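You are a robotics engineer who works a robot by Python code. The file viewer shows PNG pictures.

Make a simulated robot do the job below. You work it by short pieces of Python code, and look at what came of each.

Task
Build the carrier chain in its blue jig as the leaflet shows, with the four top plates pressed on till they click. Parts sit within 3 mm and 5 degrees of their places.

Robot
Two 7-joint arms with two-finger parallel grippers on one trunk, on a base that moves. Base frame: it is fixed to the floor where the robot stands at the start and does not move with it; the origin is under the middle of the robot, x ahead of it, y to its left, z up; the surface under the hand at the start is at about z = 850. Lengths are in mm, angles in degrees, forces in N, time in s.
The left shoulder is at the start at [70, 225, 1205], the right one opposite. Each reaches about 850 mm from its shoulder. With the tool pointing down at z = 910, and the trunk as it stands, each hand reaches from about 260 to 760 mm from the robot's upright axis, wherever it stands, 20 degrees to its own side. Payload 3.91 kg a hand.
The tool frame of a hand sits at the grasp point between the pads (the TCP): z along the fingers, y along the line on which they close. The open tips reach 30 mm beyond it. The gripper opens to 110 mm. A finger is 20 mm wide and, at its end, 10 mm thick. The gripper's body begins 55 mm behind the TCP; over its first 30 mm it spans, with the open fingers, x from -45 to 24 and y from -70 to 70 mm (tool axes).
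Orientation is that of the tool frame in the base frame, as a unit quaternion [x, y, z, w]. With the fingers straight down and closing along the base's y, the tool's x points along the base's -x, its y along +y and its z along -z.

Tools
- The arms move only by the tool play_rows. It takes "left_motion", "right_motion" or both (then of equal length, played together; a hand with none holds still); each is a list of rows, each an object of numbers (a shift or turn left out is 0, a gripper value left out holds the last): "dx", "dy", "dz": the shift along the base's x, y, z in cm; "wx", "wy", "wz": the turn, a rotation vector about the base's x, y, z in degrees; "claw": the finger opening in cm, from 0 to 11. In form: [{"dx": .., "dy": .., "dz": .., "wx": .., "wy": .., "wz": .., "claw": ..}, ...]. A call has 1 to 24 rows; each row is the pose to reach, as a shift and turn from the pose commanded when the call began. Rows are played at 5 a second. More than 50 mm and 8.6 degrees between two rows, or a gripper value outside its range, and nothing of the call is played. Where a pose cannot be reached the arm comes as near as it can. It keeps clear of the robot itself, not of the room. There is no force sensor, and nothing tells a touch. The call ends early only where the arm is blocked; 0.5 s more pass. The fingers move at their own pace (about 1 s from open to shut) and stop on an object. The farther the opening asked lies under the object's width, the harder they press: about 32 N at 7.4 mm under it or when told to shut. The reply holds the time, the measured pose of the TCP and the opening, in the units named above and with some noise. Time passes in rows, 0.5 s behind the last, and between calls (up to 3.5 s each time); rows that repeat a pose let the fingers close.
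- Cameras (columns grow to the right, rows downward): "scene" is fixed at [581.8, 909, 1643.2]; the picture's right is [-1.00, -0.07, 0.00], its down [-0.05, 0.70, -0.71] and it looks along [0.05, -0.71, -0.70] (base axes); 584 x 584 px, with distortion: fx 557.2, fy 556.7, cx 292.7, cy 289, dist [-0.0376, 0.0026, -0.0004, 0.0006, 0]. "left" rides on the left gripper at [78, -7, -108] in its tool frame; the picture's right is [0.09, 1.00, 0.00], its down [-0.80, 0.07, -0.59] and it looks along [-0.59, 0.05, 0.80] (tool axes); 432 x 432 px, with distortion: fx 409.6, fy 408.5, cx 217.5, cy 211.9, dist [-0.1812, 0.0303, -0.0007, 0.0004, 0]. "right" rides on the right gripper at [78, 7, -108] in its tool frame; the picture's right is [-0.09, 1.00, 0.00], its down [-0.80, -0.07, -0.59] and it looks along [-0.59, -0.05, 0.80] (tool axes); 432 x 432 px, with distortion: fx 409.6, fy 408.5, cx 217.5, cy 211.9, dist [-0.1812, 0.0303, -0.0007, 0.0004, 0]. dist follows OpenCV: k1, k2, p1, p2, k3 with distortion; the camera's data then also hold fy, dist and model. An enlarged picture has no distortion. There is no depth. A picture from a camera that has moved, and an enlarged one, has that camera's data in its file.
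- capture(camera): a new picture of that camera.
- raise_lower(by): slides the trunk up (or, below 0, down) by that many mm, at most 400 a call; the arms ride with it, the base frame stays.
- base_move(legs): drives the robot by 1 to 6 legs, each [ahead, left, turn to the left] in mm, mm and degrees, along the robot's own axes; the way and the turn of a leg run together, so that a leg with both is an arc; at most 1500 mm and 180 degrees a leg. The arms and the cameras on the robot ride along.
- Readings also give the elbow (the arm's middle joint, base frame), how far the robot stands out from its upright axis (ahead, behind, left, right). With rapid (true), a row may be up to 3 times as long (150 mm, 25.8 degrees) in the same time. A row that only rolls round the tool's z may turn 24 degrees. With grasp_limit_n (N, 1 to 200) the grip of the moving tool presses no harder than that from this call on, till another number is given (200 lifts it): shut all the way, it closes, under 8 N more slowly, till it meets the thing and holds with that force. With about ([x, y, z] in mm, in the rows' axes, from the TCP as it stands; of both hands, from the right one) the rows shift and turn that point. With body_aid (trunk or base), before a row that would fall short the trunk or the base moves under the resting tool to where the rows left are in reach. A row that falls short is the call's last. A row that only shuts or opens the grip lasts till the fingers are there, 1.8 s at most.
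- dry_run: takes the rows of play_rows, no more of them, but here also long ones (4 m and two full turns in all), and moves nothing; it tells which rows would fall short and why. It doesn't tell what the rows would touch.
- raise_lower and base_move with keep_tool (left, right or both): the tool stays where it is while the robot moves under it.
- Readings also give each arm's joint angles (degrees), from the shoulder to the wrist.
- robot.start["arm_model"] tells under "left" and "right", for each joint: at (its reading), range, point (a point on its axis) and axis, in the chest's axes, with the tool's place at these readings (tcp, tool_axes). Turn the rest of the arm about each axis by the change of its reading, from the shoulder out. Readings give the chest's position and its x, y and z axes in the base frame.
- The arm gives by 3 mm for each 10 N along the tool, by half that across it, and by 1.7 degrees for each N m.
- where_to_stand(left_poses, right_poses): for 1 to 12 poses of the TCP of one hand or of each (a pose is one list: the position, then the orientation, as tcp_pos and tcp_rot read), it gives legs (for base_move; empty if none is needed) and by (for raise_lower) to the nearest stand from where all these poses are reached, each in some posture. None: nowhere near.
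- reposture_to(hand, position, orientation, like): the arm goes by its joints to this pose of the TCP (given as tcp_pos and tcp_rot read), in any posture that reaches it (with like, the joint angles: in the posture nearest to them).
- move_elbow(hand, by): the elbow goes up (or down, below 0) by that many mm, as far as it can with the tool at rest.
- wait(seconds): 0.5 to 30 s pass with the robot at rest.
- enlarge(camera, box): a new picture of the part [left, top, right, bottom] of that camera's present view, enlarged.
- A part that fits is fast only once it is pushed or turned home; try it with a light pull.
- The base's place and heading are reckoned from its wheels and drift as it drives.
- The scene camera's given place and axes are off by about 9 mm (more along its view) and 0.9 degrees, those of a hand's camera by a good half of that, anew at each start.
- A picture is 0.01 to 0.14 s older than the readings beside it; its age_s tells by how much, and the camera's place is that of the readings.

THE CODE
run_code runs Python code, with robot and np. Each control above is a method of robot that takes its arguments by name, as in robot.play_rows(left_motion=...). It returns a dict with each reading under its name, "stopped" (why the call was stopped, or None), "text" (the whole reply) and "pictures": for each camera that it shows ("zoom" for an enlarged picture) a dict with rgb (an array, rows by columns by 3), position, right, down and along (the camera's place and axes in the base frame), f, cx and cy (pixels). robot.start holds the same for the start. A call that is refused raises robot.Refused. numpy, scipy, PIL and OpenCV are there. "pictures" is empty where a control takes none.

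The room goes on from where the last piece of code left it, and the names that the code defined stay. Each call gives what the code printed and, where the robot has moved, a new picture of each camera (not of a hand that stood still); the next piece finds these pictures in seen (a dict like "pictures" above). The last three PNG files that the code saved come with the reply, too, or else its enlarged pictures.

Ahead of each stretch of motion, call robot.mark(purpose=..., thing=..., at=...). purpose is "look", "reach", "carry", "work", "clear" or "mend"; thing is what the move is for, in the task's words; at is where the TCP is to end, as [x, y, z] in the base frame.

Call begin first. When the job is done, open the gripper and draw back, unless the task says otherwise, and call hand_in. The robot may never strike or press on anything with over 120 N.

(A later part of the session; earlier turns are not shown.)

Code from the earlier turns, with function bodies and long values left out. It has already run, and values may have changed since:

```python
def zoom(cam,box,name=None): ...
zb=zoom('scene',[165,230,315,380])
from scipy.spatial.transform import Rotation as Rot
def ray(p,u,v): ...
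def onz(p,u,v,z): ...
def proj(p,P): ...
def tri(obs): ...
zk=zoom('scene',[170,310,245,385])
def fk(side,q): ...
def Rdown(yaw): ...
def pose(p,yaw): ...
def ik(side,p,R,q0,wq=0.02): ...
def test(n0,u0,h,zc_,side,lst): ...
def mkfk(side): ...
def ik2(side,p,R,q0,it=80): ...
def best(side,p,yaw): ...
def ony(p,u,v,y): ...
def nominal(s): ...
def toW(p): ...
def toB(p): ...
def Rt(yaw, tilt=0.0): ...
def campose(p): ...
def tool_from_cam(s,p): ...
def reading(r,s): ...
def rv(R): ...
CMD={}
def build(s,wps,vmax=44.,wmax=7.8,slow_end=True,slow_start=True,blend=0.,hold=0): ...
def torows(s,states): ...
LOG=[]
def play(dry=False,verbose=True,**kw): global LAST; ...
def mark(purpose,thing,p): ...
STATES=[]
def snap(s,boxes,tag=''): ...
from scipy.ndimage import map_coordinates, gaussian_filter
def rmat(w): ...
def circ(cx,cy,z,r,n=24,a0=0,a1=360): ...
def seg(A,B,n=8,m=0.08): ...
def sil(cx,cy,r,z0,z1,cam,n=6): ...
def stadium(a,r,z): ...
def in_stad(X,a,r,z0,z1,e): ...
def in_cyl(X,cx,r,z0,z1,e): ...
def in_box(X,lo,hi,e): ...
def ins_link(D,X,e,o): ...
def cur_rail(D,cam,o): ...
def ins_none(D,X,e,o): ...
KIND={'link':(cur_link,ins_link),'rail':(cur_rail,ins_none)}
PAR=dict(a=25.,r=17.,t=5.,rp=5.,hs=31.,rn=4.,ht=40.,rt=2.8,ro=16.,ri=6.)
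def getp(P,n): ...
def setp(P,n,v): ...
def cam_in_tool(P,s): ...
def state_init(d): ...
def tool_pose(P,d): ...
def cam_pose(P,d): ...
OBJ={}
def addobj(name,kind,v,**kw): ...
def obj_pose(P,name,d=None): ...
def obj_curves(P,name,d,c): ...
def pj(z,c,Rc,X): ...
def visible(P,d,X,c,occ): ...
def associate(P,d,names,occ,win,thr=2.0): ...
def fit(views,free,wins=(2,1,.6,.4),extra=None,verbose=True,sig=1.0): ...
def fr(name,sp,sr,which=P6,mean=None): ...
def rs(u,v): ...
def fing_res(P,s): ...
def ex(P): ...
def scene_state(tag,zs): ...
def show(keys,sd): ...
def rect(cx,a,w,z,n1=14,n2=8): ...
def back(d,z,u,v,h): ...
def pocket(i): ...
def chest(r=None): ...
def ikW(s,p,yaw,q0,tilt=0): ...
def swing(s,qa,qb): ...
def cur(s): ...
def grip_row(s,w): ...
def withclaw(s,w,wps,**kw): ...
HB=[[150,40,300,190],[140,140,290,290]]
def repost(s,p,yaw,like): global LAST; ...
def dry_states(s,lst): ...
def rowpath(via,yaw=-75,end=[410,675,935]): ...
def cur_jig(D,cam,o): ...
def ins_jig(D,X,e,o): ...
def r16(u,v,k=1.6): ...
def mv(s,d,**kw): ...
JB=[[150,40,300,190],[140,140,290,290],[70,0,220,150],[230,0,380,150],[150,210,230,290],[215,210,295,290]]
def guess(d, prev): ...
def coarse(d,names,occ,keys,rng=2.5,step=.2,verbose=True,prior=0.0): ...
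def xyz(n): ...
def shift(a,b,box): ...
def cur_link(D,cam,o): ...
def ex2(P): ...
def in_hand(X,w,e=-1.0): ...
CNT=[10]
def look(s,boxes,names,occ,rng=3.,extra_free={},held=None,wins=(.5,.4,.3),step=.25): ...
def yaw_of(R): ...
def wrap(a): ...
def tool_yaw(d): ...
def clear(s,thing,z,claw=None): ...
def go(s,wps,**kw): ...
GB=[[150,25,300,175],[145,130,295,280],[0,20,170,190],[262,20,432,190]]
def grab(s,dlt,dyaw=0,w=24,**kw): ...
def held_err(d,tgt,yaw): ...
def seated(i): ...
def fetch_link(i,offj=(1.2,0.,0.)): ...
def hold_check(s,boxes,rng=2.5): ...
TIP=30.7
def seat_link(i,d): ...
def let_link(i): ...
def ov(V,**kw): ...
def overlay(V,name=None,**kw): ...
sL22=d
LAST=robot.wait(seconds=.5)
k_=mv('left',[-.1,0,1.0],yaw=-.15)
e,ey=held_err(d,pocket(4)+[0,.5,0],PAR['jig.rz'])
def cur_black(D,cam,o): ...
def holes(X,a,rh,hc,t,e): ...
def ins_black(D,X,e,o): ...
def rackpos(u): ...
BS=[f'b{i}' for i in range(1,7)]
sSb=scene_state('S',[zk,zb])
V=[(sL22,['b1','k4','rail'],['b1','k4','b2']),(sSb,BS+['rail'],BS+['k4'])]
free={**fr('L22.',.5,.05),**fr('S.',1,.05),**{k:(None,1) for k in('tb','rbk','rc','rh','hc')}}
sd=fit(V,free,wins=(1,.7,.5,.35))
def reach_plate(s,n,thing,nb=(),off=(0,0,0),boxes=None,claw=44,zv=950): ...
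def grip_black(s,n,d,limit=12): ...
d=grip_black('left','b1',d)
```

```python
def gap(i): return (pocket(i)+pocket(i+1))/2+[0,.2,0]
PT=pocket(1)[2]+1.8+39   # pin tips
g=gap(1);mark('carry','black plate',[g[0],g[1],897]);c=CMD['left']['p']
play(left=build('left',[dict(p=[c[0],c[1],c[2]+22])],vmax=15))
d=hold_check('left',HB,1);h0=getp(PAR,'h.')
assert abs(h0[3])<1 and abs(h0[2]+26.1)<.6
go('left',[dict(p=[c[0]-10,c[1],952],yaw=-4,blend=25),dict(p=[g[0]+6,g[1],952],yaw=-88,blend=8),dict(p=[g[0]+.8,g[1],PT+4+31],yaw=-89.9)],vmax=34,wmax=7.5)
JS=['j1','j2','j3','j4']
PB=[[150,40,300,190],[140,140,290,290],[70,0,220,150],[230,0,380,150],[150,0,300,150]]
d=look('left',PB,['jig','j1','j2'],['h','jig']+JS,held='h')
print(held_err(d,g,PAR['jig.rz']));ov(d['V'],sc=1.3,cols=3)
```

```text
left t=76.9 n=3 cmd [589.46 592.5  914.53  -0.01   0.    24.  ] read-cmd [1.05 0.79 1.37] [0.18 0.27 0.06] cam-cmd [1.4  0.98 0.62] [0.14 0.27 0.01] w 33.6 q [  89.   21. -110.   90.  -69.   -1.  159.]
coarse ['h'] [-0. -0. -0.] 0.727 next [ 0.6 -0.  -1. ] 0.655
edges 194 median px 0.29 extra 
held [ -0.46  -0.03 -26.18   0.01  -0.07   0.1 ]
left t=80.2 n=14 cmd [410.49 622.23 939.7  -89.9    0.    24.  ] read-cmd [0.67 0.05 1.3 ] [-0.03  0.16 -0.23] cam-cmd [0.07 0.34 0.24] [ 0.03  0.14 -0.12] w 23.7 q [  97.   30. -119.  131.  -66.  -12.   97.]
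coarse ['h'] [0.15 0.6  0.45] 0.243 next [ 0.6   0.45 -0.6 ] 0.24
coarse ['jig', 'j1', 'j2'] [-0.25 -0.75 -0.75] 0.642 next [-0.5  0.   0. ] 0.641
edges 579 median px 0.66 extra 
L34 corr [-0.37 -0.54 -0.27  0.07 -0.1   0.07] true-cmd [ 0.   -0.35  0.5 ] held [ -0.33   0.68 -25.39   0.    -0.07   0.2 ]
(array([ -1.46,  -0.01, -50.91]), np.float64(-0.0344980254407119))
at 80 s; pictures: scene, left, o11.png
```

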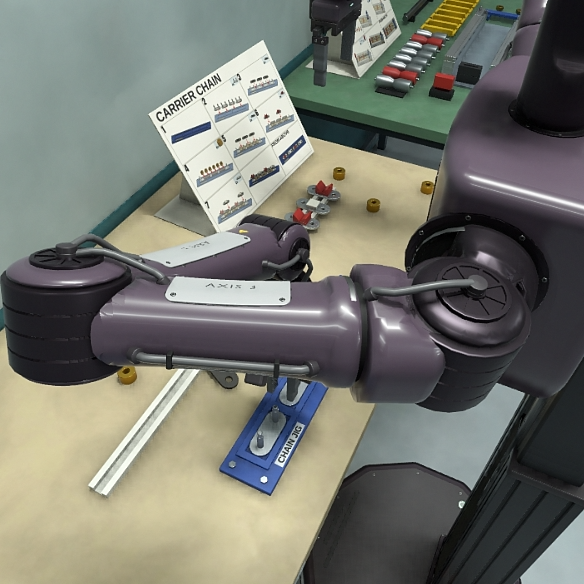

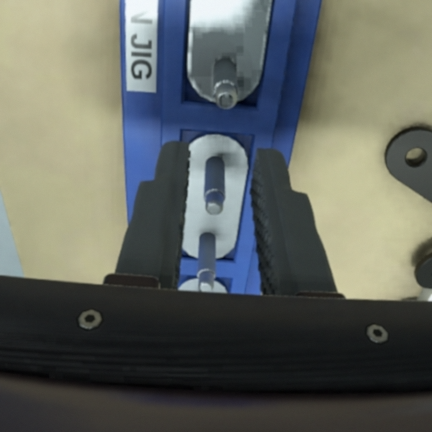

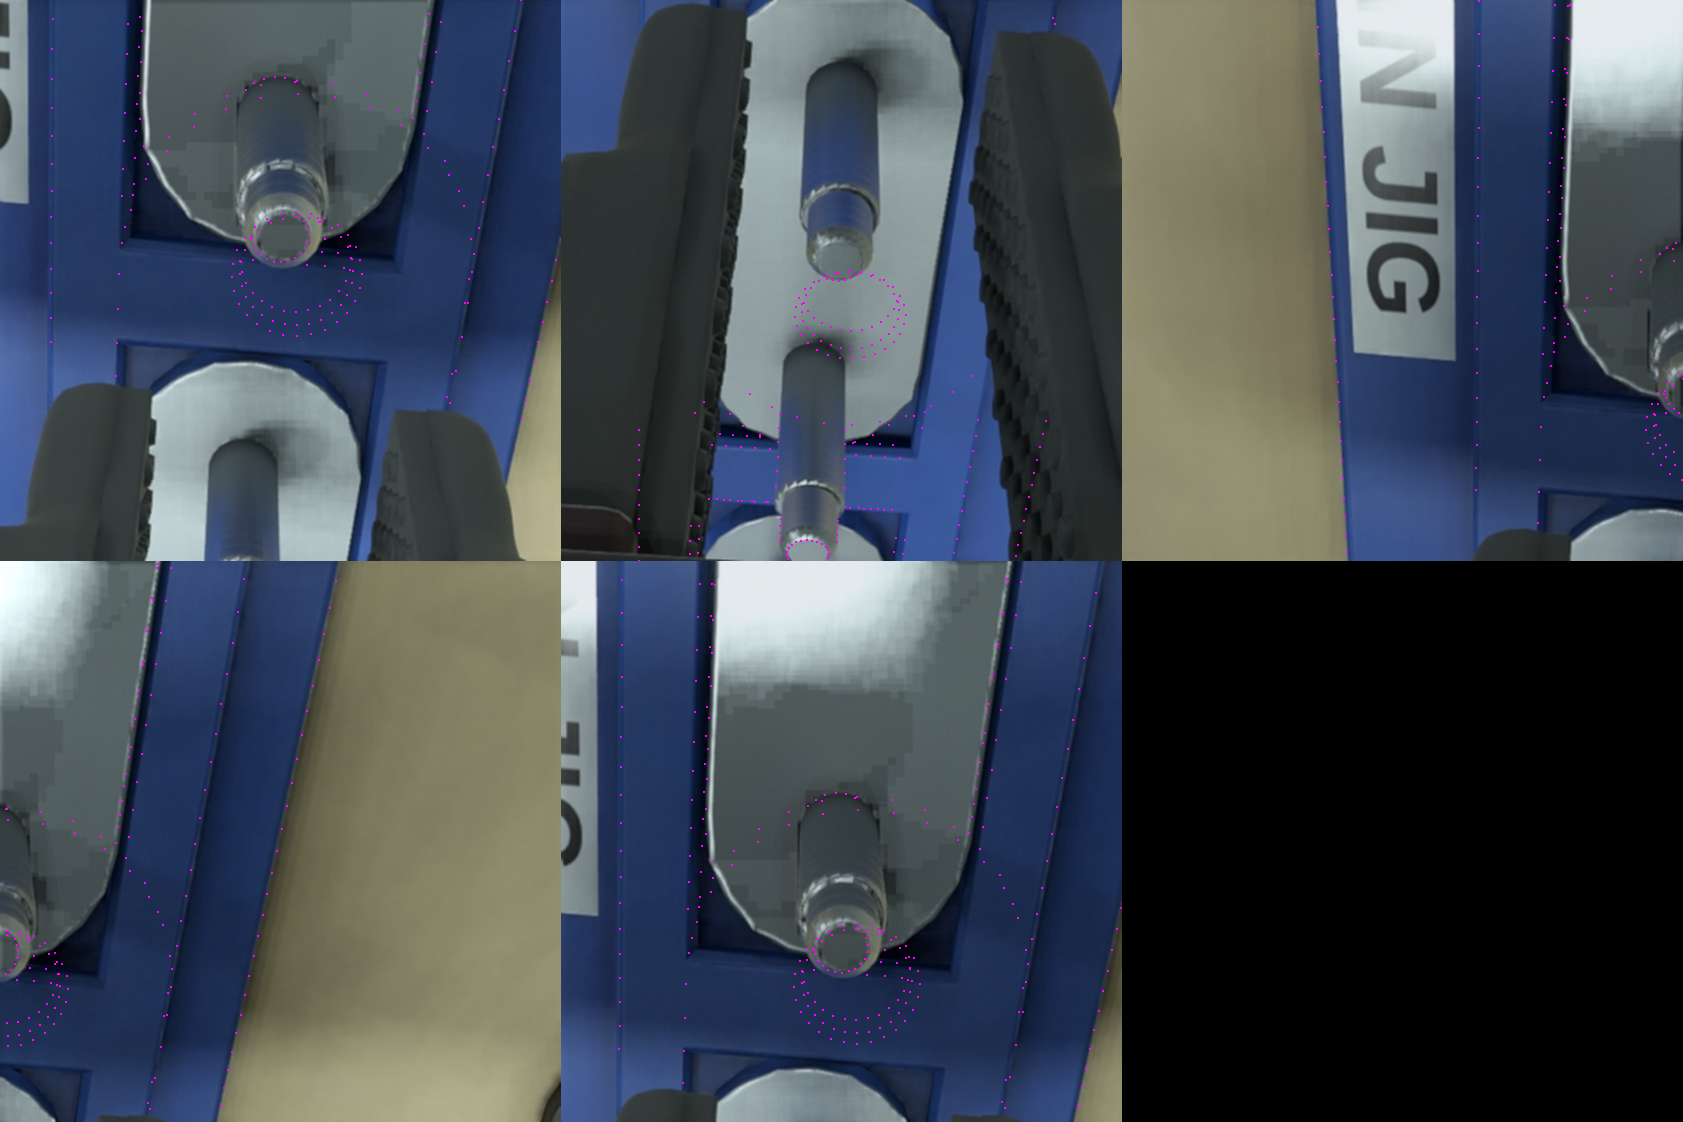

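```python
sv=dict(CMD['left'])
def regen(p0,yaw0,wps,**kw):
    CMD['left']=dict(p=np.array(p0,float),yaw=yaw0,tilt=0.,claw=24.)
    st=build('left',wps,**kw);rows=torows('left',st);print([repr(r_['claw']) for r_ in rows]);return st
L=[l for l in LOG if l[0]=='left']
for i,l in enumerate(L):print(i,l[1],l[6])
def st0(i): return L[i][1][:3],L[i][1][3]
idx={nm:[i for i,l in enumerate(L) if abs(l[1][1]-u)<.02 and abs(l[1][2]-z)<.02][-1] for nm,u,z in[('k2',772.87,893.09),('k3',712.86,892.66),('k4',654.84,891.54),('b1',592.5,914.53)]}
for nm,i,offj,yw in(('k2',2,(1.2,.8,0),-89.85),('k3',3,(1.2,0,0),-90.05)):
    c,y=st0(idx[nm]);pk=pocket(i);print(nm)
    regen(c,y,[dict(p=[c[0],c[1],960],blend=22),dict(p=[425,pk[1]+8,958],yaw=-84,blend=25),dict(p=[pk[0]+offj[0],pk[1]+offj[1],901],yaw=yw)])
c,y=st0(idx['k4']);pk=pocket(4);print('k4')
regen(c,y,[dict(p=[c[0],c[1],950],blend=25),dict(p=[420,pk[1]+8,950],yaw=-86,blend=22),dict(p=[pk[0]+.6,pk[1]+1,900.5],yaw=-89.9)],vmax=34,wmax=7)
c,y=st0(idx['b1']);print('b1')
st=regen(c,y,[dict(p=[c[0]-10,c[1],952],yaw=-4,blend=25),dict(p=[g[0]+6,g[1],952],yaw=-88,blend=8),dict(p=[g[0]+.8,g[1],PT+4+31],yaw=-89.9)],vmax=34,wmax=7.5)
print(np.array(st))
CMD['left']=sv
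zs4=zoom('scene',[185,340,265,420]);zl4=zoom('left',[300,90,432,310])
```

```text
0 [588. 832. 975.   0.   0.  47.] 46.8
1 [590.  832.7 892.8   0.    0.   45. ] 44.8
2 [590.  832.7 892.8   0.    0.   24. ] 33.4
3 [575. 828. 985.  -8.   0.  24.] 33.4
4 [345. 885. 950. -75.   0.  24.] 33.4
5 [409.35 672.42 902.   -90.     0.    24.  ] 33.4
6 [410.98 673.2  892.3  -90.1    0.    24.  ] 33.4
7 [410.98 673.2  892.3  -90.1    0.    44.  ] 43.9
8 [410.98 673.2  945.   -90.1    0.    44.  ] 44.3
9 [589.95 772.79 903.     0.2    0.    45.  ] 44.3
10 [589.04 772.87 893.09   0.2    0.    24.  ] 33.1
11 [411.03 572.84 901.   -89.85   0.    24.  ] 33.1
12 [411.08 572.62 893.85 -90.13   0.    24.  ] 33.1
13 [411.08 572.62 893.85 -90.13   0.    44.  ] 44.4
14 [411.08 572.62 945.   -90.13   0.    44.  ] 44.4
15 [589.69 712.7  902.     0.3    0.    45.  ] 44.4
16 [588.41 712.86 892.66   0.3    0.    24.  ] 33.5
17 [411.31 472.04 901.   -90.05   0.    24.  ] 24.5
18 [498.1  582.71 888.   -45.     0.    46.  ] 45.8
19 [499.02 583.62 878.25 -45.     0.    24.  ] 33.5
20 [410.71 472.54 900.   -90.     0.    24.  ] 33.5
21 [410.29 473.79 895.33 -89.81   0.    24.  ] 33.5
22 [410.29 473.79 895.33 -89.81   0.    44.  ] 44.2
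23 [410.29 473.79 945.   -89.81   0.    44.  ] 44.2
24 [589.29 652.68 900.     0.5    0.    45.  ] 44.2
25 [590.09 654.84 891.54   0.5    0.    24.  ] 33.7
26 [410.99 373.04 900.5  -89.9    0.    24.  ] 33.7
27 [410.3  371.29 892.16 -89.7    0.    24.  ] 33.7
28 [410.3  372.49 891.96 -89.55   0.    24.  ] 33.7
29 [410.2  372.49 892.96 -89.7    0.    24.  ] 33.7
30 [410.2  372.49 892.96 -89.7    0.    44.  ] 44.4
31 [410.2  372.49 945.   -89.7    0.    44.  ] 44.4
32 [590.42 593.56 900.5    0.42   0.    44.  ] 44.4
33 [589.46 592.5  892.53  -0.01   0.    24.  ] 33.6
34 [589.46 592.5  914.53  -0.01   0.    24.  ] 33.6
35 [410.49 622.23 939.7  -89.9    0.    24.  ] 23.7
k2
['2.4', '2.4', '2.4', '2.4', '2.4', '2.4', '2.4', '2.4', '2.4', '2.4', '2.4', '2.4', '2.4', '2.4', '2.4']
k3
['2.4', '2.4', '2.4', '2.4', '2.4', '2.4', '2.4', '2.4', '2.4', '2.4', '2.4', '2.4', '2.4', '2.4', '2.4']
k4
['2.4', '2.4', '2.4', '2.4', '2.4', '2.4', '2.4', '2.4', '2.4', '2.4', '2.4', '2.4', '2.4', '2.4', '2.4', '2.4', '2.4']
b1
['2.4', '2.4', '2.4', '2.4', '2.4', '2.4', '2.4', '2.4', '2.4', '2.4', '2.4', '2.4', '2.4', '2.4']
[[585.52 592.5  929.28  -1.58   0.    24.  ]
 [571.49 594.1  948.91  -8.18   0.    24.  ]
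 [556.72 596.63 951.93 -15.66   0.    24.  ]
 [542.13 599.28 952.   -23.15   0.    24.  ]
 [527.54 601.93 952.   -30.63   0.    24.  ]
 [512.95 604.58 952.   -38.11   0.    24.  ]
 [498.36 607.23 952.   -45.59   0.    24.  ]
 [483.78 609.87 952.   -53.08   0.    24.  ]
 [469.19 612.52 952.   -60.56   0.    24.  ]
 [454.6  615.17 952.   -68.04   0.    24.  ]
 [440.01 617.82 952.   -75.52   0.    24.  ]
 [425.42 620.47 952.   -83.01   0.    24.  ]
 [414.8  622.14 948.63 -88.24   0.    24.  ]
 [410.49 622.23 939.7  -89.9    0.    24.  ]]
at 80 s; pictures: 504_zoom.png, 505_zoom.png
```

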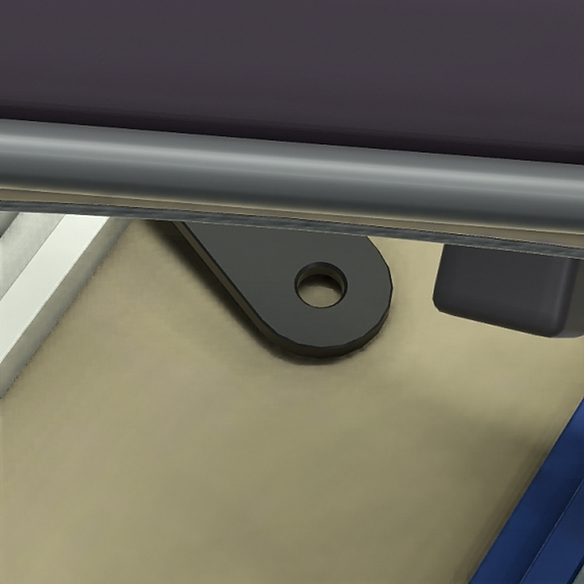

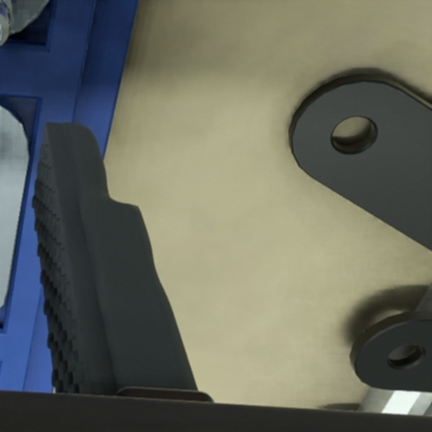

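```python
d=STATES[-1];d['z']+=[zl4,zoom('left',[360,110,432,215]),zoom('left',[340,225,432,305])];state_init(d)
addobj('h','black',[0,0,500,0,0,0],held=True)
setp(PAR,d['tag']+'.',np.zeros(6));d['w']=23.7
coarse(d,['jig','j1','j2'],['jig']+JS,xyz(d['tag']),2.5)
fit([(d,['jig','j1','j2'],['jig']+JS)],fr(d['tag']+'.',1,.06,mean=0),wins=(.5,.4,.3),sig=2)
print(tool_pose(PAR,d)[0]-d['cmd']['p'])
sS3=scene_state('S2',[zs4])
A=back(d,zl4,354,134,854.5);A2=back(sS3,zs4,321,284,854.5);print(A,A2)
E1=back(d,zl4,298,165,854.2);E2=back(d,zl4,430,250,854.2);ang=np.degrees(np.arctan2(*(E2-E1)[[1,0]]));print(ang)
cc=A+25*np.array([np.cos(np.radians(ang)),np.sin(np.radians(ang)),0])
addobj('b1','black',[cc[0],cc[1],854.5,0,0,ang])
dd=dict(d);dd['z']=d['z'][-3:]
V=[(dd,['b1','b2'],['b1','b2']),(sS3,['b1'],['b1'])]
free={**fr('b1.',2,2,('x','y','rz')),'b1.z':(854.5,.3)}
sd=fit(V,free,wins=(1,.7,.5));show(free,sd);ov(V,sc=1,cols=4)
```

```text
coarse ['jig', 'j1', 'j2'] [-0.3 -0.7 -0.5] 0.646 next [-0.5 -0.3  0.5] 0.642
edges 1071 median px 0.67 extra 
[-0.11 -0.4   0.79]
[521.7  607.39 854.5 ] [521.26 606.47 854.5 ]
-26.776322064977588
edges 494 median px 0.63 extra 
b1.x=543.63±0.09 b1.y=596.69±0.10 b1.rz=-25.51±0.07 b1.z=855.08±0.17
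at 80 s; pictures: o12.png
```

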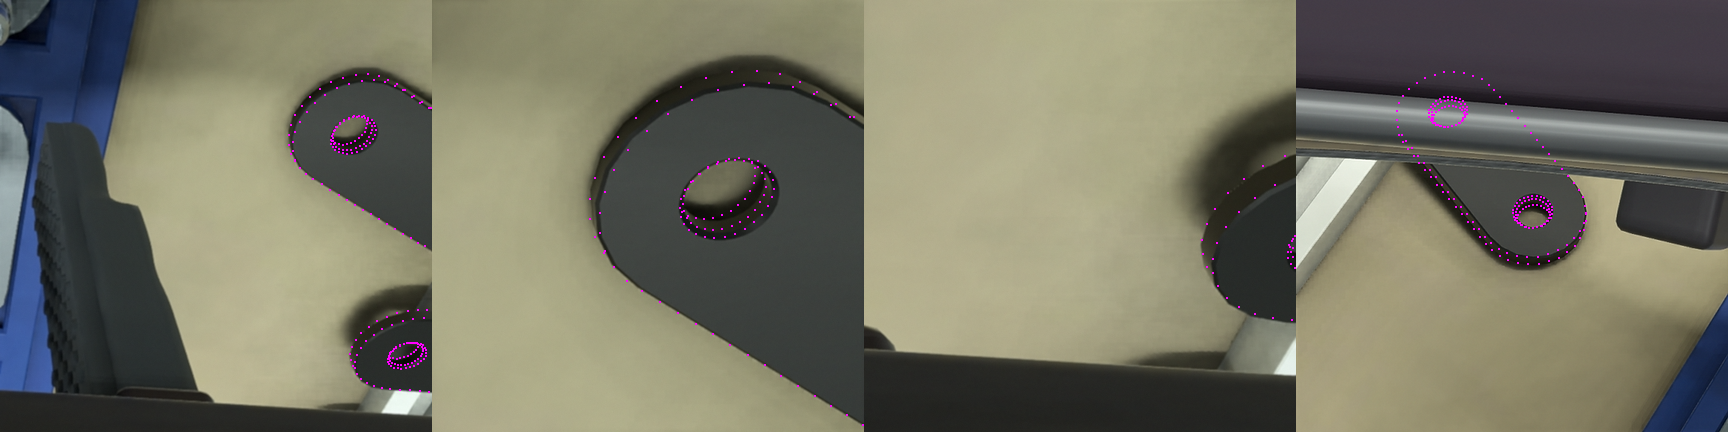

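```python
def setpose(n,p,R):
    zax=R[:,2];w=np.cross([0,0,1],zax);w=w/np.linalg.norm(w)*np.degrees(np.arcsin(np.linalg.norm(w))) if np.linalg.norm(w)>1e-9 else w
    setp(PAR,n+'.',[*p,w[0],w[1],yaw_of(rmat(w).T@R)])
def lean(P):
    p,R=obj_pose(P,'b1');X=np.vstack([c_[0] for c_ in stadium(25,16.6,-5)])@R.T+p
    nrm=R[:,2];p0=p+R@[0,0,-5];res=[X[:,2].min()-849.5]
    for u_ in(575,592):
        res.append(p0[2]-(nrm[0]*(573.6-p0[0])+nrm[1]*(u_-p0[1]))/nrm[2]-861.2)
    return np.array(res)/[.3,.7,.7]
sols=[]
for ang in(-18,-22,-26):
    Rr=rmat([0,-10,0])@rmat([0,0,ang]);A=back(d,zl4,354,134,857.6)
    setpose('b1',A+Rr@[25,0,0],Rr)
    free=fr('b1.',3,4)
    sd=fit(V,free,wins=(1.5,1,.7,.5,.4),extra=lean);show(free,sd);sols.append(getp(PAR,'b1.'))
ov(V,sc=1,cols=4)
```

```text
edges 488 median px 0.34 extra [0.6 0.2 0.2]
b1.x=543.55±0.08 b1.y=600.92±0.10 b1.z=861.35±0.16 b1.rx=0.15±0.28 b1.ry=-9.63±0.22 b1.rz=-17.32±0.15
edges 517 median px 0.3 extra [ 1.  0. -0.]
b1.x=542.68±0.08 b1.y=598.57±0.08 b1.z=861.15±0.15 b1.rx=-0.09±0.24 b1.ry=-9.36±0.20 b1.rz=-23.16±0.10
edges 489 median px 0.36 extra [0.5 0.3 0.4]
b1.x=542.33±0.08 b1.y=597.77±0.10 b1.z=861.18±0.16 b1.rx=0.09±0.28 b1.ry=-9.74±0.21 b1.rz=-25.13±0.14
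at 80 s; pictures: o13.png
```

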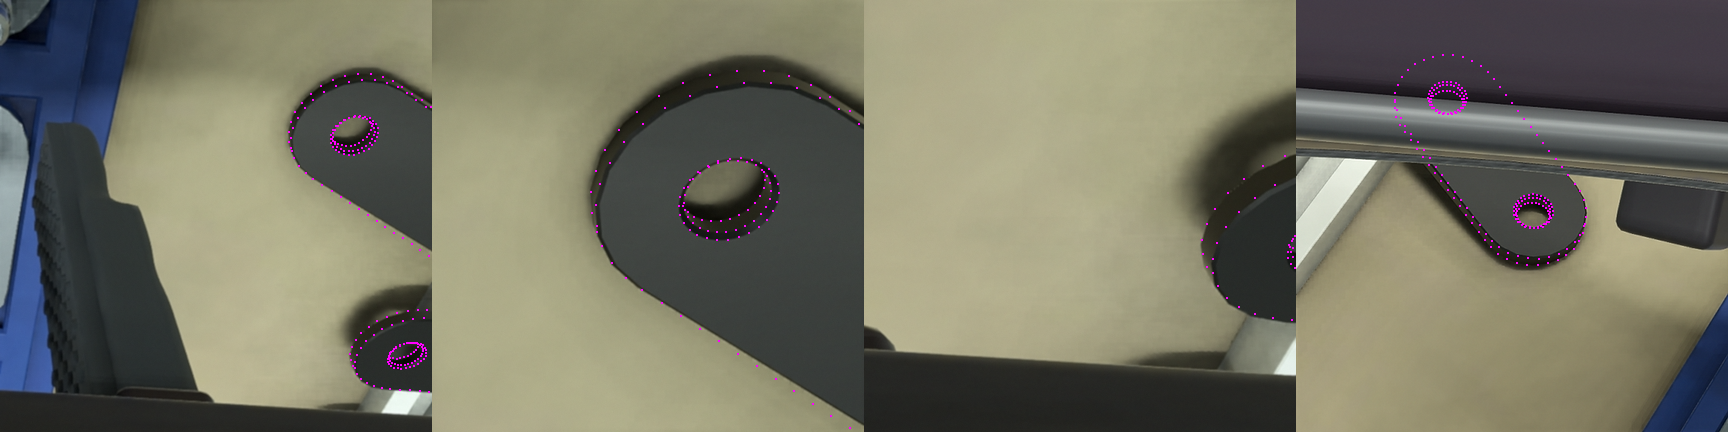

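```python
setp(PAR,'b1.',sols[1])
def Rt(yaw,tilt=0.,roll=0.): return (Rot.from_euler('ZYX',[yaw,-tilt,roll],degrees=True)*Rot.from_quat([0,1,0,0])).as_matrix()
def eul(F):
    y,p_,r_=Rot.from_matrix(F).as_euler('ZYX',degrees=True);return y,-p_,r_
for s in CMD:CMD[s]['roll']=0.
def cur(s):
    c=CMD[s];return np.r_[c['p'],c['yaw'],c['tilt'],c['claw'],c['roll']]
def Rk(k): return Rt(k[3],k[4],k[6])
def Rc_(c): return Rt(c['yaw'],c['tilt'],c.get('roll',0.))
def build(s,wps,vmax=44.,wmax=7.8,slow_end=True,slow_start=True,blend=0.,hold=0):
    K=[cur(s)]
    for w in wps:
        k=K[-1].copy()
        if 'p' in w:k[:3]=w['p']
        for i,nm in((3,'yaw'),(4,'tilt'),(5,'claw'),(6,'roll')):
            if nm in w:k[i]=w[nm]
        K.append(k)
    def dist(a,b): return max(np.linalg.norm(a[:3]-b[:3])/vmax,np.linalg.norm((a-b)[[3,4,6]])/wmax,1e-6)
    D=[K[0]]
    for i in range(1,len(K)-1):
        a,b,c_=K[i-1],K[i],K[i+1];bl=wps[i-1].get('blend',blend)
        f1=min(.5,bl/max(np.linalg.norm(a[:3]-b[:3]),1e-6));f2=min(.5,bl/max(np.linalg.norm(c_[:3]-b[:3]),1e-6))
        A=b+(a-b)*f1;C=b+(c_-b)*f2
        for t in np.linspace(0,1,12):D.append((1-t)**2*A+2*t*(1-t)*b+t*t*C)
    D.append(K[-1]);D=np.array(D)
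    S=np.r_[0,np.cumsum([dist(D[i],D[i+1]) for i in range(len(D)-1)])]
    n=1
    while True:
        w=np.ones(n)
        if slow_start and n>2:w[0]=.45
        if slow_end and n>1:w[-1]=.3
        if slow_end and n>3:w[-2]=.7
        if w.sum()>=S[-1]:break
        n+=1
    t=np.cumsum(w)/w.sum()*S[-1]
    out=[np.array([np.interp(x,S,D[:,j]) for j in range(7)]) for x in t]
    for o in out:o[5]=round(o[5],3)
    return out+[out[-1]]*hold
def torows(s,states):
    c=CMD[s];R0=Rc_(c);rows=[]
    for k in states:
        d=toB(k[:3]-c['p'])/10;w=toB(rv(Rk(k)@R0.T))
        rows.append(dict(dx=float(d[0]),dy=float(d[1]),dz=float(d[2]),wx=float(w[0]),wy=float(w[1]),wz=float(w[2]),claw=float(np.clip(k[5],0,110)/10)))
    return rows
def play(dry=False,verbose=True,**kw):
    global LAST
    st={s:kw.pop(s) for s in('left','right') if s in kw}
    n=max(len(v) for v in st.values())
    st={s:v+[v[-1]]*(n-len(v)) for s,v in st.items()}
    args={s+'_motion':torows(s,v) for s,v in st.items()}
    if dry: return robot.dry_run(**args)['text']
    r=robot.play_rows(**args,**kw);LAST=r
    for s,v in st.items():
        k=v[-1];CMD[s]=dict(p=k[:3].copy(),yaw=k[3],tilt=k[4],claw=k[5],roll=k[6])
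        p1,R1=reading(r,s);pc=robot.capture(camera=s)['pictures'][s];p2,R2=tool_from_cam(s,pc);Rc=Rk(k)
        LOG.append((s,k.copy(),p1,R1,p2,R2,r[s+'_gripper_width']))
        if verbose:print(f"{s} t={r['time']} n={n} cmd",k,'off',(p1+p2)/2-k[:3],(rv(R1@Rc.T)+rv(R2@Rc.T))/2,'w',r[s+'_gripper_width'],'q',np.round(r[s+'_joint angles']))
    if r['stopped']:print('STOPPED',r['stopped'],r['text'])
    return r
def state_init(d):
    Rc=Rc_(d['cmd'])
    d['p0']=(d['pc']+d['pr'])/2;d['R0']=rmat((rv(d['Rc']@Rc.T)+rv(d['Rr']@Rc.T))/2)@Rc
    if d['tag']+'.x' not in PAR:setp(PAR,d['tag']+'.',np.zeros(6))
    for z in d['z']:
        if 'im' not in z:z['im']=gaussian_filter(np.sqrt(z['rgb'].astype(np.float32)+8)*16,(0.8,0.8,0))
def mv(s,d,**kw):
    k=cur(s);k[:3]+=d
    for i,nm in((3,'yaw'),(4,'tilt'),(6,'roll')):k[i]+=kw.get(nm,0)
    if 'claw' in kw:k[5]=kw['claw']
    return k
k,R=obj_pose(PAR,'b1');y,t_,ro=eul(R);print(k,y,t_,ro)
c=CMD['left']['p'];mark('mend','black plate',k+R[:,2]*24)
go('left',[dict(p=[c[0]+50,c[1]-8,948],yaw=-66,claw=40,blend=20),dict(p=k+R[:,2]*68,yaw=y,tilt=t_,roll=ro,claw=45,blend=15),dict(p=k+R[:,2]*37)],vmax=35)
OBJ['rail'].update(u0=555,u1=690)
d=look('left',GB,['rail','b2'],['b1','b2'],rng=2)
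coarse(d,['b1'],['b1'],['b1.x','b1.y','b1.rz'],[3,3,4],step=.25)
V=[(d,['b1','b2','rail'],['b1','b2'])];free={**fr('b1.',2,2),**fr(d['tag']+'.',.7,.06,mean=0)}
sd=fit(V,free,wins=(.8,.5,.35),extra=lean,sig=2);show(free,sd);ov(V,sc=1,cols=4)
```

```text
[542.68 598.57 861.15] -23.431454134664136 8.64015223269195 3.626379019861511
left t=82.8 n=11 cmd [536.66 598.63 897.66 -23.43   8.64  45.     3.63] off [2.21 0.26 0.49] [0.13 0.22 0.02] w 44.7 q [  88.   26. -115.  107.  -64.  -18.  146.]
coarse ['rail', 'b2'] [-0.25 -0.25 -0.5 ] 0.741 next [ 0.5  -0.75 -1.25] 0.733
edges 85 median px 0.37 extra 
L35 corr [-0.28 -0.15 -0.41 -0.01  0.    0.01] true-cmd [1.93 0.11 0.07]
coarse ['b1'] [ 0.25  0.25 -0.25] 0.643 next [0.25 0.5  0.75] 0.566
edges 337 median px 0.28 extra [0.5 0.4 0.1]
b1.x=543.07±0.24 b1.y=598.81±0.19 b1.z=861.19±0.21 b1.rx=-0.51±0.58 b1.ry=-9.53±0.29 b1.rz=-23.24±0.10 L35.x=0.05±0.29 L35.y=-0.31±0.21 L35.z=-0.74±0.26 L35.rx=-0.02±0.05 L35.ry=-0.01±0.06 L35.rz=0.01±0.05
at 83 s; pictures: scene, left, o14.png
```

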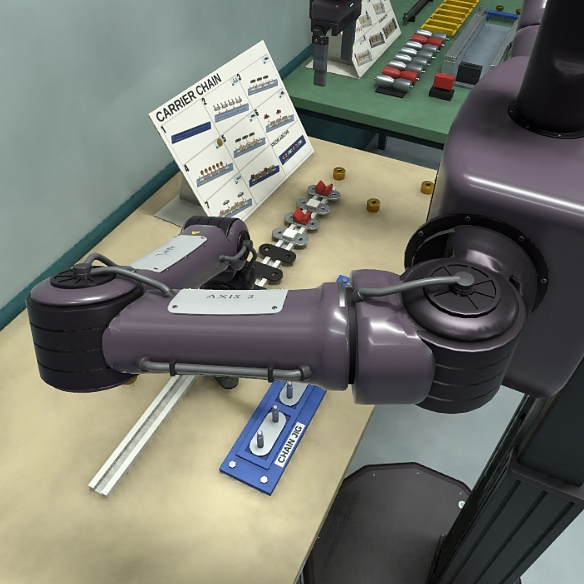

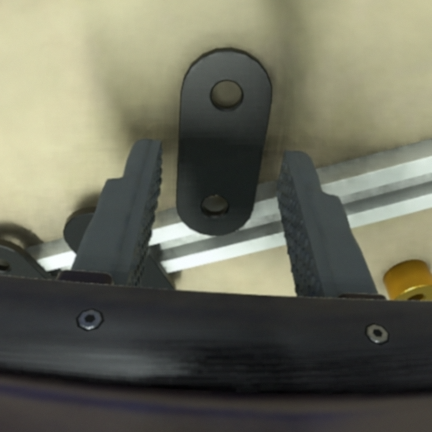

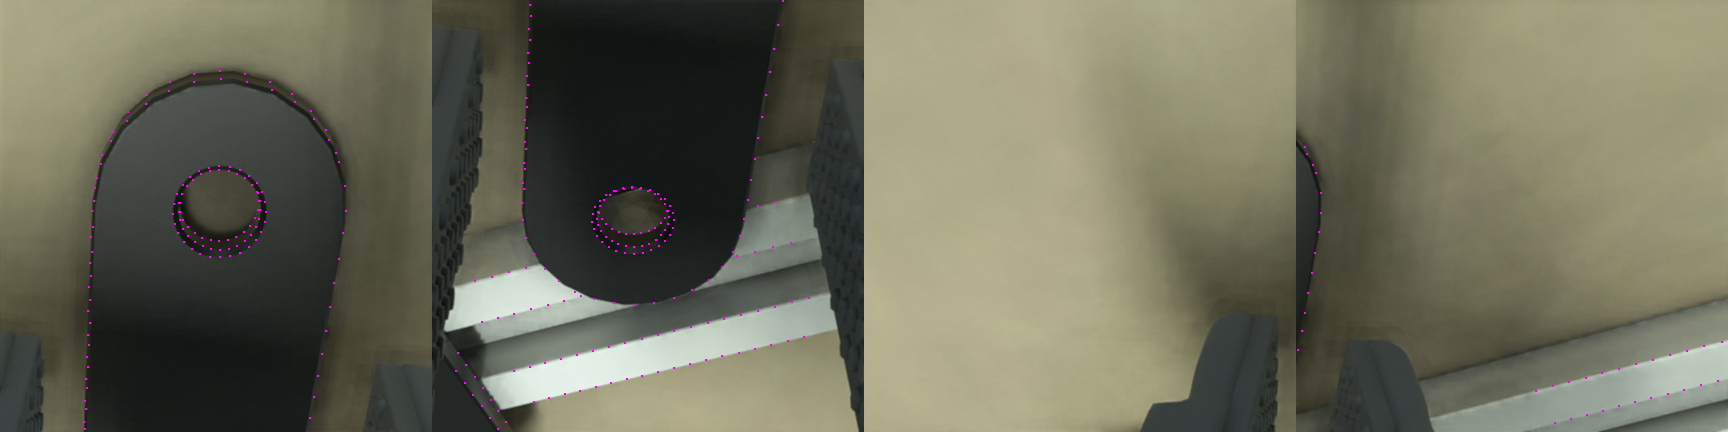

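```python
k,R=obj_pose(PAR,'b1');tp,tR=tool_pose(PAR,d);e=k+R[:,2]*23.6-tp
de=np.array(eul(R))-np.array(eul(tR@Rt(0).T));print(e,de)
a=mv('left',e*.6,yaw=de[0],tilt=de[1]*.5,roll=de[2]*.5);b=mv('left',e,yaw=de[0],tilt=de[1]*.5,roll=de[2]*.5);c_=b.copy();c_[5]=20
play(left=[a,b,b,c_],grasp_limit_n=30)
addobj('h','black',[0,0,-23.8,0,0,0],held=True)
def hold_check(s,boxes,rng=2.5,st=.3):
    CNT[0]+=1;tag=s[0].upper()+str(CNT[0]);d=snap(s,boxes,tag);state_init(d)
    coarse(d,['h'],['h'],xyz('h'),rng,step=.2,prior=.002)
    d['V']=[(d,['h'],['h'])]
    fit(d['V'],{**fr('h.',.5,.5,('x','y','z','rz')),**fr('h.',0,st,('rx','ry'))},wins=(.5,.4,.3),sig=2.);print('held',getp(PAR,'h.'));return d
d=hold_check('left',HB,st=1.5);ov(d['V'],sc=1.2)
```

```text
[  0.24   0.45 -12.95] [-0.1   0.55 -0.32]
left t=84.2 n=4 cmd [536.9  599.07 884.71 -23.54   8.91  20.     3.47] off [ 0.7  -0.11 -0.29] [-0.02  0.28  0.1 ] w 33.5 q [  86.   26. -116.  106.  -62.  -20.  145.]
coarse ['h'] [ 1.1 -0.1  0.3] 0.643 next [ 0.5 -0.1  1.3] 0.586
edges 196 median px 0.26 extra 
held [  1.1   -0.07 -23.55   0.39  -0.13   0.04]
at 84 s; pictures: scene, left, o15.png
```

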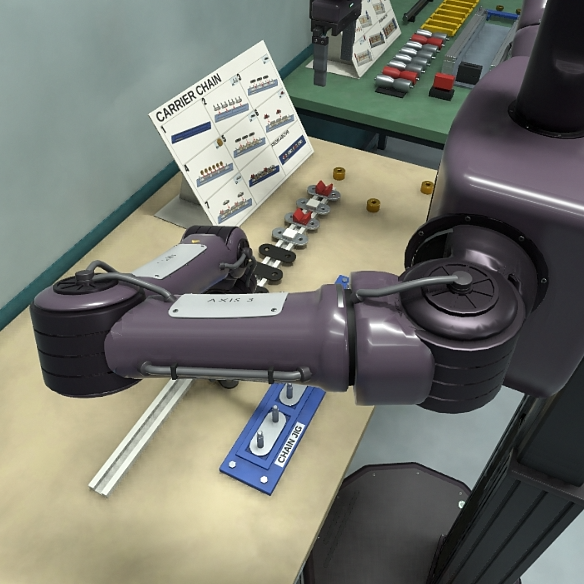

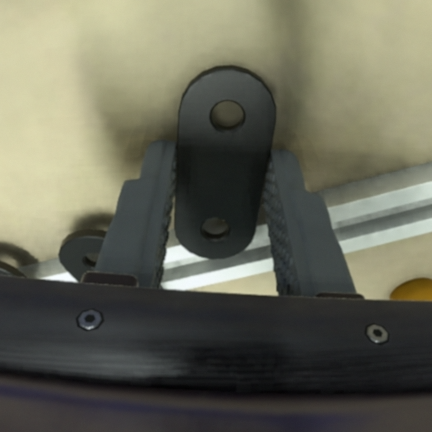

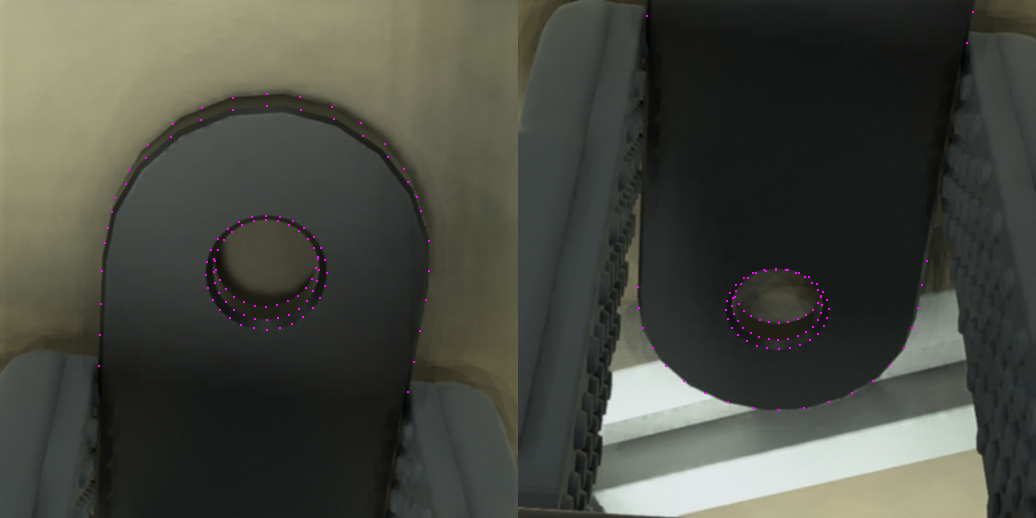

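```python
def tcp_for(tgt,yaw,tilt=0.): return np.array(tgt)-Rt(yaw,tilt)@Rt(0).T@getp(PAR,'h.')[:3]
g=gap(1);T=tcp_for([g[0],g[1],PT+9],-89.9);mark('carry','black plate',[T[0],T[1],895]);c=CMD['left']['p']
go('left',[dict(p=[c[0]-12,c[1]+2,915],yaw=-28,tilt=6,roll=2,blend=15),dict(p=[470,g[1]-5,945],yaw=-62,tilt=0,roll=0,blend=25),dict(p=[T[0]+4,T[1],945],yaw=-89,blend=4),dict(p=T,yaw=-89.9)],vmax=30,wmax=7)
d=look('left',PB,['jig','j1','j2'],['h','jig']+JS,held='h')
print(held_err(d,g,PAR['jig.rz']));ov(d['V'],sc=1.3,cols=3)
```

```text
left t=87.0 n=12 cmd [409.75 623.33 937.26 -89.9    0.    20.     0.  ] off [-0.54 -0.47  1.03] [ 0.08  0.03 -0.04] w 33.5 q [  96.   29. -120.  131.  -66.  -13.   97.]
coarse ['h'] [-0.   -0.    0.15] 0.665 next [ 0.45 -0.   -0.75] 0.626
coarse ['jig', 'j1', 'j2'] [ 0.25 -0.75 -1.5 ] 0.68 next [ 0.    0.   -0.75] 0.672
edges 846 median px 0.4 extra 
L37 corr [ 0.25 -0.62 -0.97  0.07 -0.06  0.08] true-cmd [-0.29 -1.08  0.05] held [  1.11  -0.06 -23.51   0.4   -0.15   0.06]
(array([  0.27,   1.03, -49.89]), np.float64(-0.036696926469858226))
at 87 s; pictures: scene, left, o16.png
```

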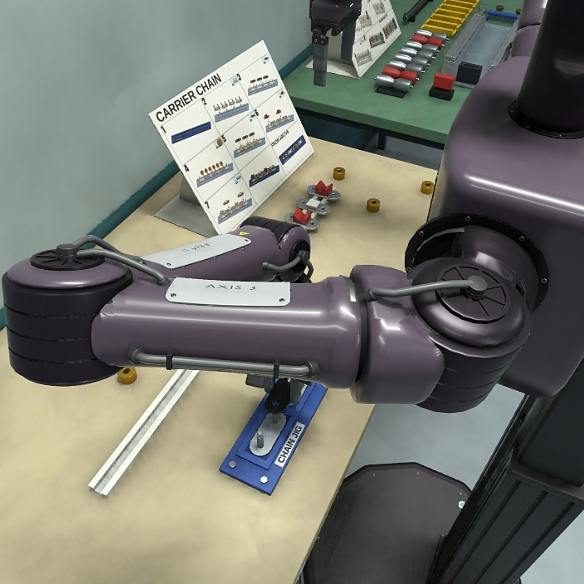

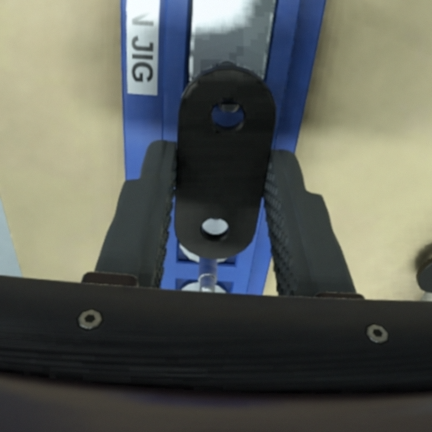

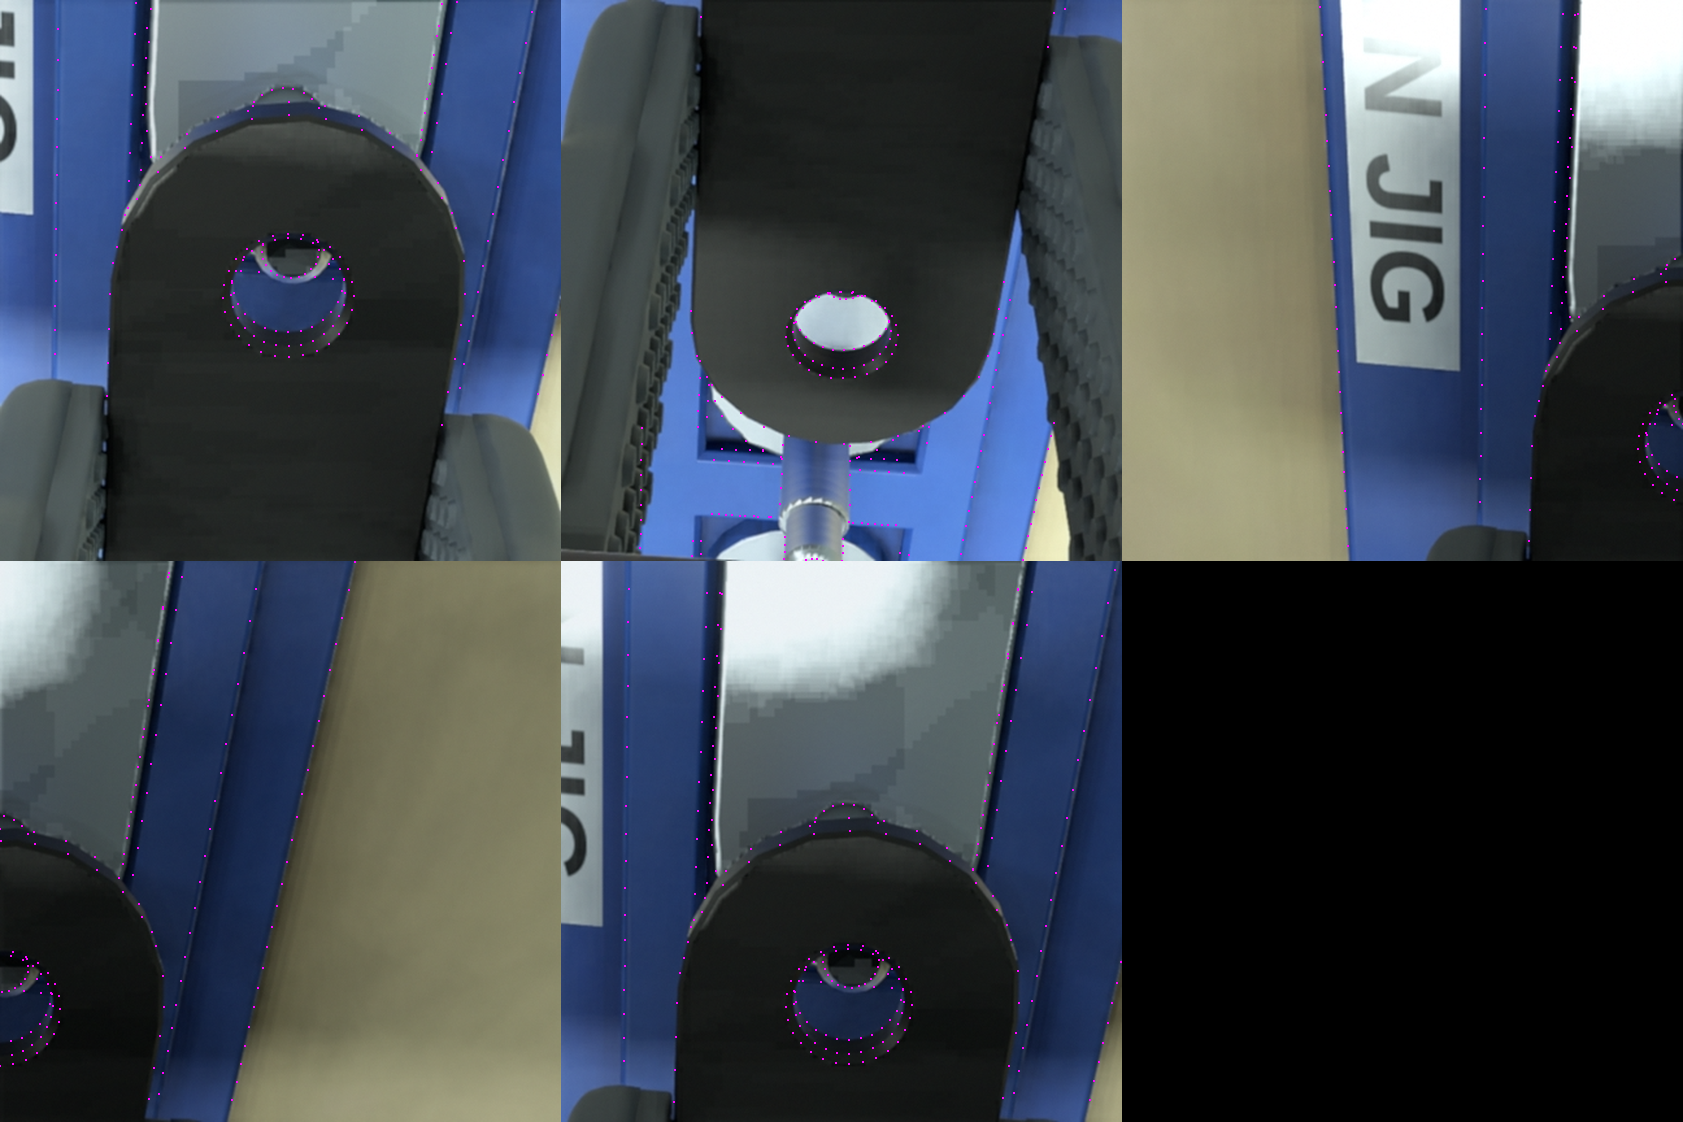

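```python
e=np.array([.3,.8,0])
play(left=[mv('left',e+[0,0,z]) for z in(-2,-6,-11,-16,-21)])
d=look('left',PB,['jig','j1','j2'],['h','jig']+JS,held='h')
print(held_err(d,g,PAR['jig.rz']));ov(d['V'],sc=1.3,cols=3,sel=[0,1,2])
```

```text
left t=88.4 n=5 cmd [410.05 624.13 916.26 -89.9    0.    20.     0.  ] off [ 1.21 -0.32  0.05] [0.07 0.02 0.06] w 33.5 q [  94.   28. -122.  128.  -63.  -15.   95.]
coarse ['h'] [-0. -0. -0.] 0.705 next [-0.45 -0.15  0.9 ] 0.659
coarse ['jig', 'j1', 'j2'] [-1.   -0.75  0.5 ] 0.687 next [-1.    0.    1.25] 0.68
edges 753 median px 0.51 extra 
L38 corr [-0.92 -1.16 -0.35 -0.08  0.04  0.14] true-cmd [ 0.29 -1.48 -0.3 ] held [  1.06  -0.06 -23.44   0.41  -0.12   0.07]
(array([ -0.57,   0.65, -28.61]), np.float64(-0.21268387179554793))
at 88 s; pictures: scene, left, o17.png
```

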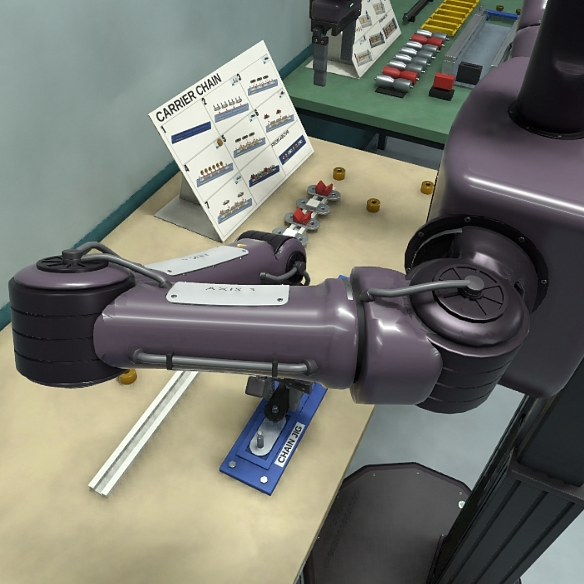

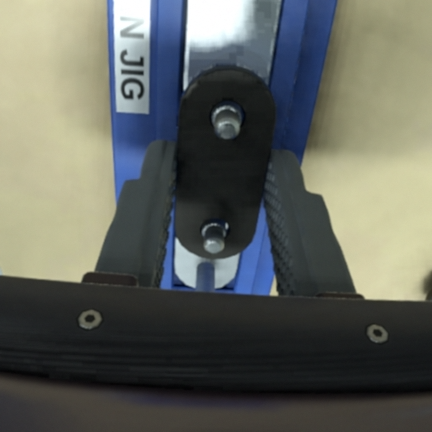

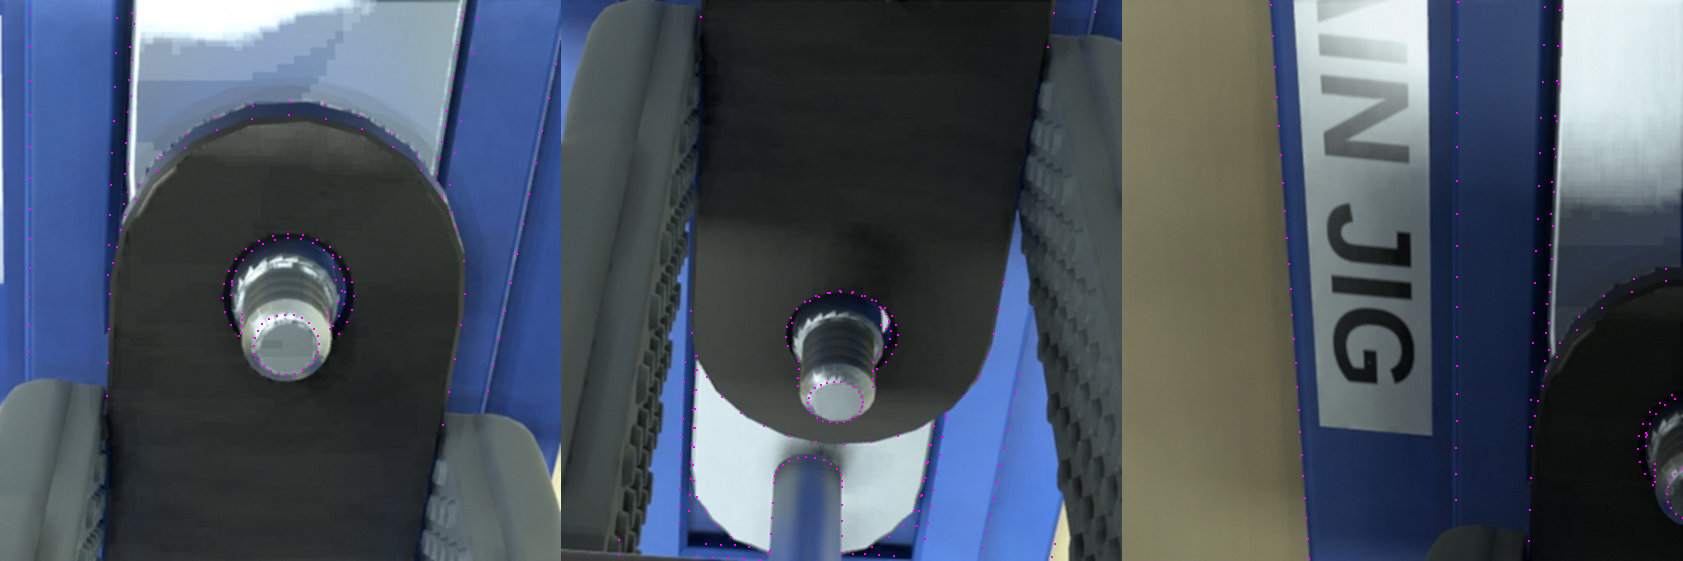

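```python
e=np.array([-.5,.4,0])
play(left=[mv('left',e+[0,0,z]) for z in(-7,-14,-19,-20.8)])
mark('clear','black plate',CMD['left']['p']+[0,0,55])
play(left=[grip_row('left',44)])
def placed(s,n,kind,tgt,names,occ,boxes):
    addobj(n,kind,[*tgt,0,0,PAR['jig.rz']])
    d=look(s,boxes,names,occ+[n])
    coarse(d,[n],occ+[n],xyz(n),[1.5,1.5,3],step=.15,prior=.002)
    d['V']=[(d,names+[n],occ+[n])];fit([(d,[n],occ+[n])],fr(n+'.',1,1.5),wins=(.4,.3,.3),sig=2)
    print('seat',n,obj_pose(PAR,n)[0]-tgt,getp(PAR,n+'.')[3:]);ov(d['V'],sc=1.3,cols=3,sel=[0,1,2]);setp(PAR,n+'.',[*tgt,0,0,PAR['jig.rz']]);return d
d=placed('left','p1','black',gap(1)+[0,0,6.8],['jig','j1','j2'],['jig']+JS,PB)
```

```text
left t=89.5 n=4 cmd [409.55 624.53 895.46 -89.9    0.    20.     0.  ] off [ 0.28 -0.11  1.76] [0.09 0.02 0.06] w 33.5 q [  92.   28. -124.  126.  -61.  -18.   93.]
left t=90.2 n=1 cmd [409.55 624.53 895.46 -89.9    0.    44.     0.  ] off [-0.02 -0.55  0.73] [0.12 0.05 0.05] w 44.5 q [  92.   28. -124.  126.  -61.  -18.   93.]
coarse ['jig', 'j1', 'j2'] [-0.25 -0.25 -1.  ] 0.711 next [-0.25  0.5  -0.25] 0.688
edges 508 median px 0.57 extra 
L39 corr [-0.25 -0.21 -0.83 -0.02 -0.12  0.03] true-cmd [-0.27 -0.76 -0.1 ]
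coarse ['p1'] [-0.15  0.3  -0.75] 0.653 next [-0.3   0.75  0.15] 0.626
edges 309 median px 0.27 extra 
seat p1 [-0.19  0.44 -0.48] [ 0.21 -0.43 90.29]
at 90 s; pictures: scene, left, o18.png
```

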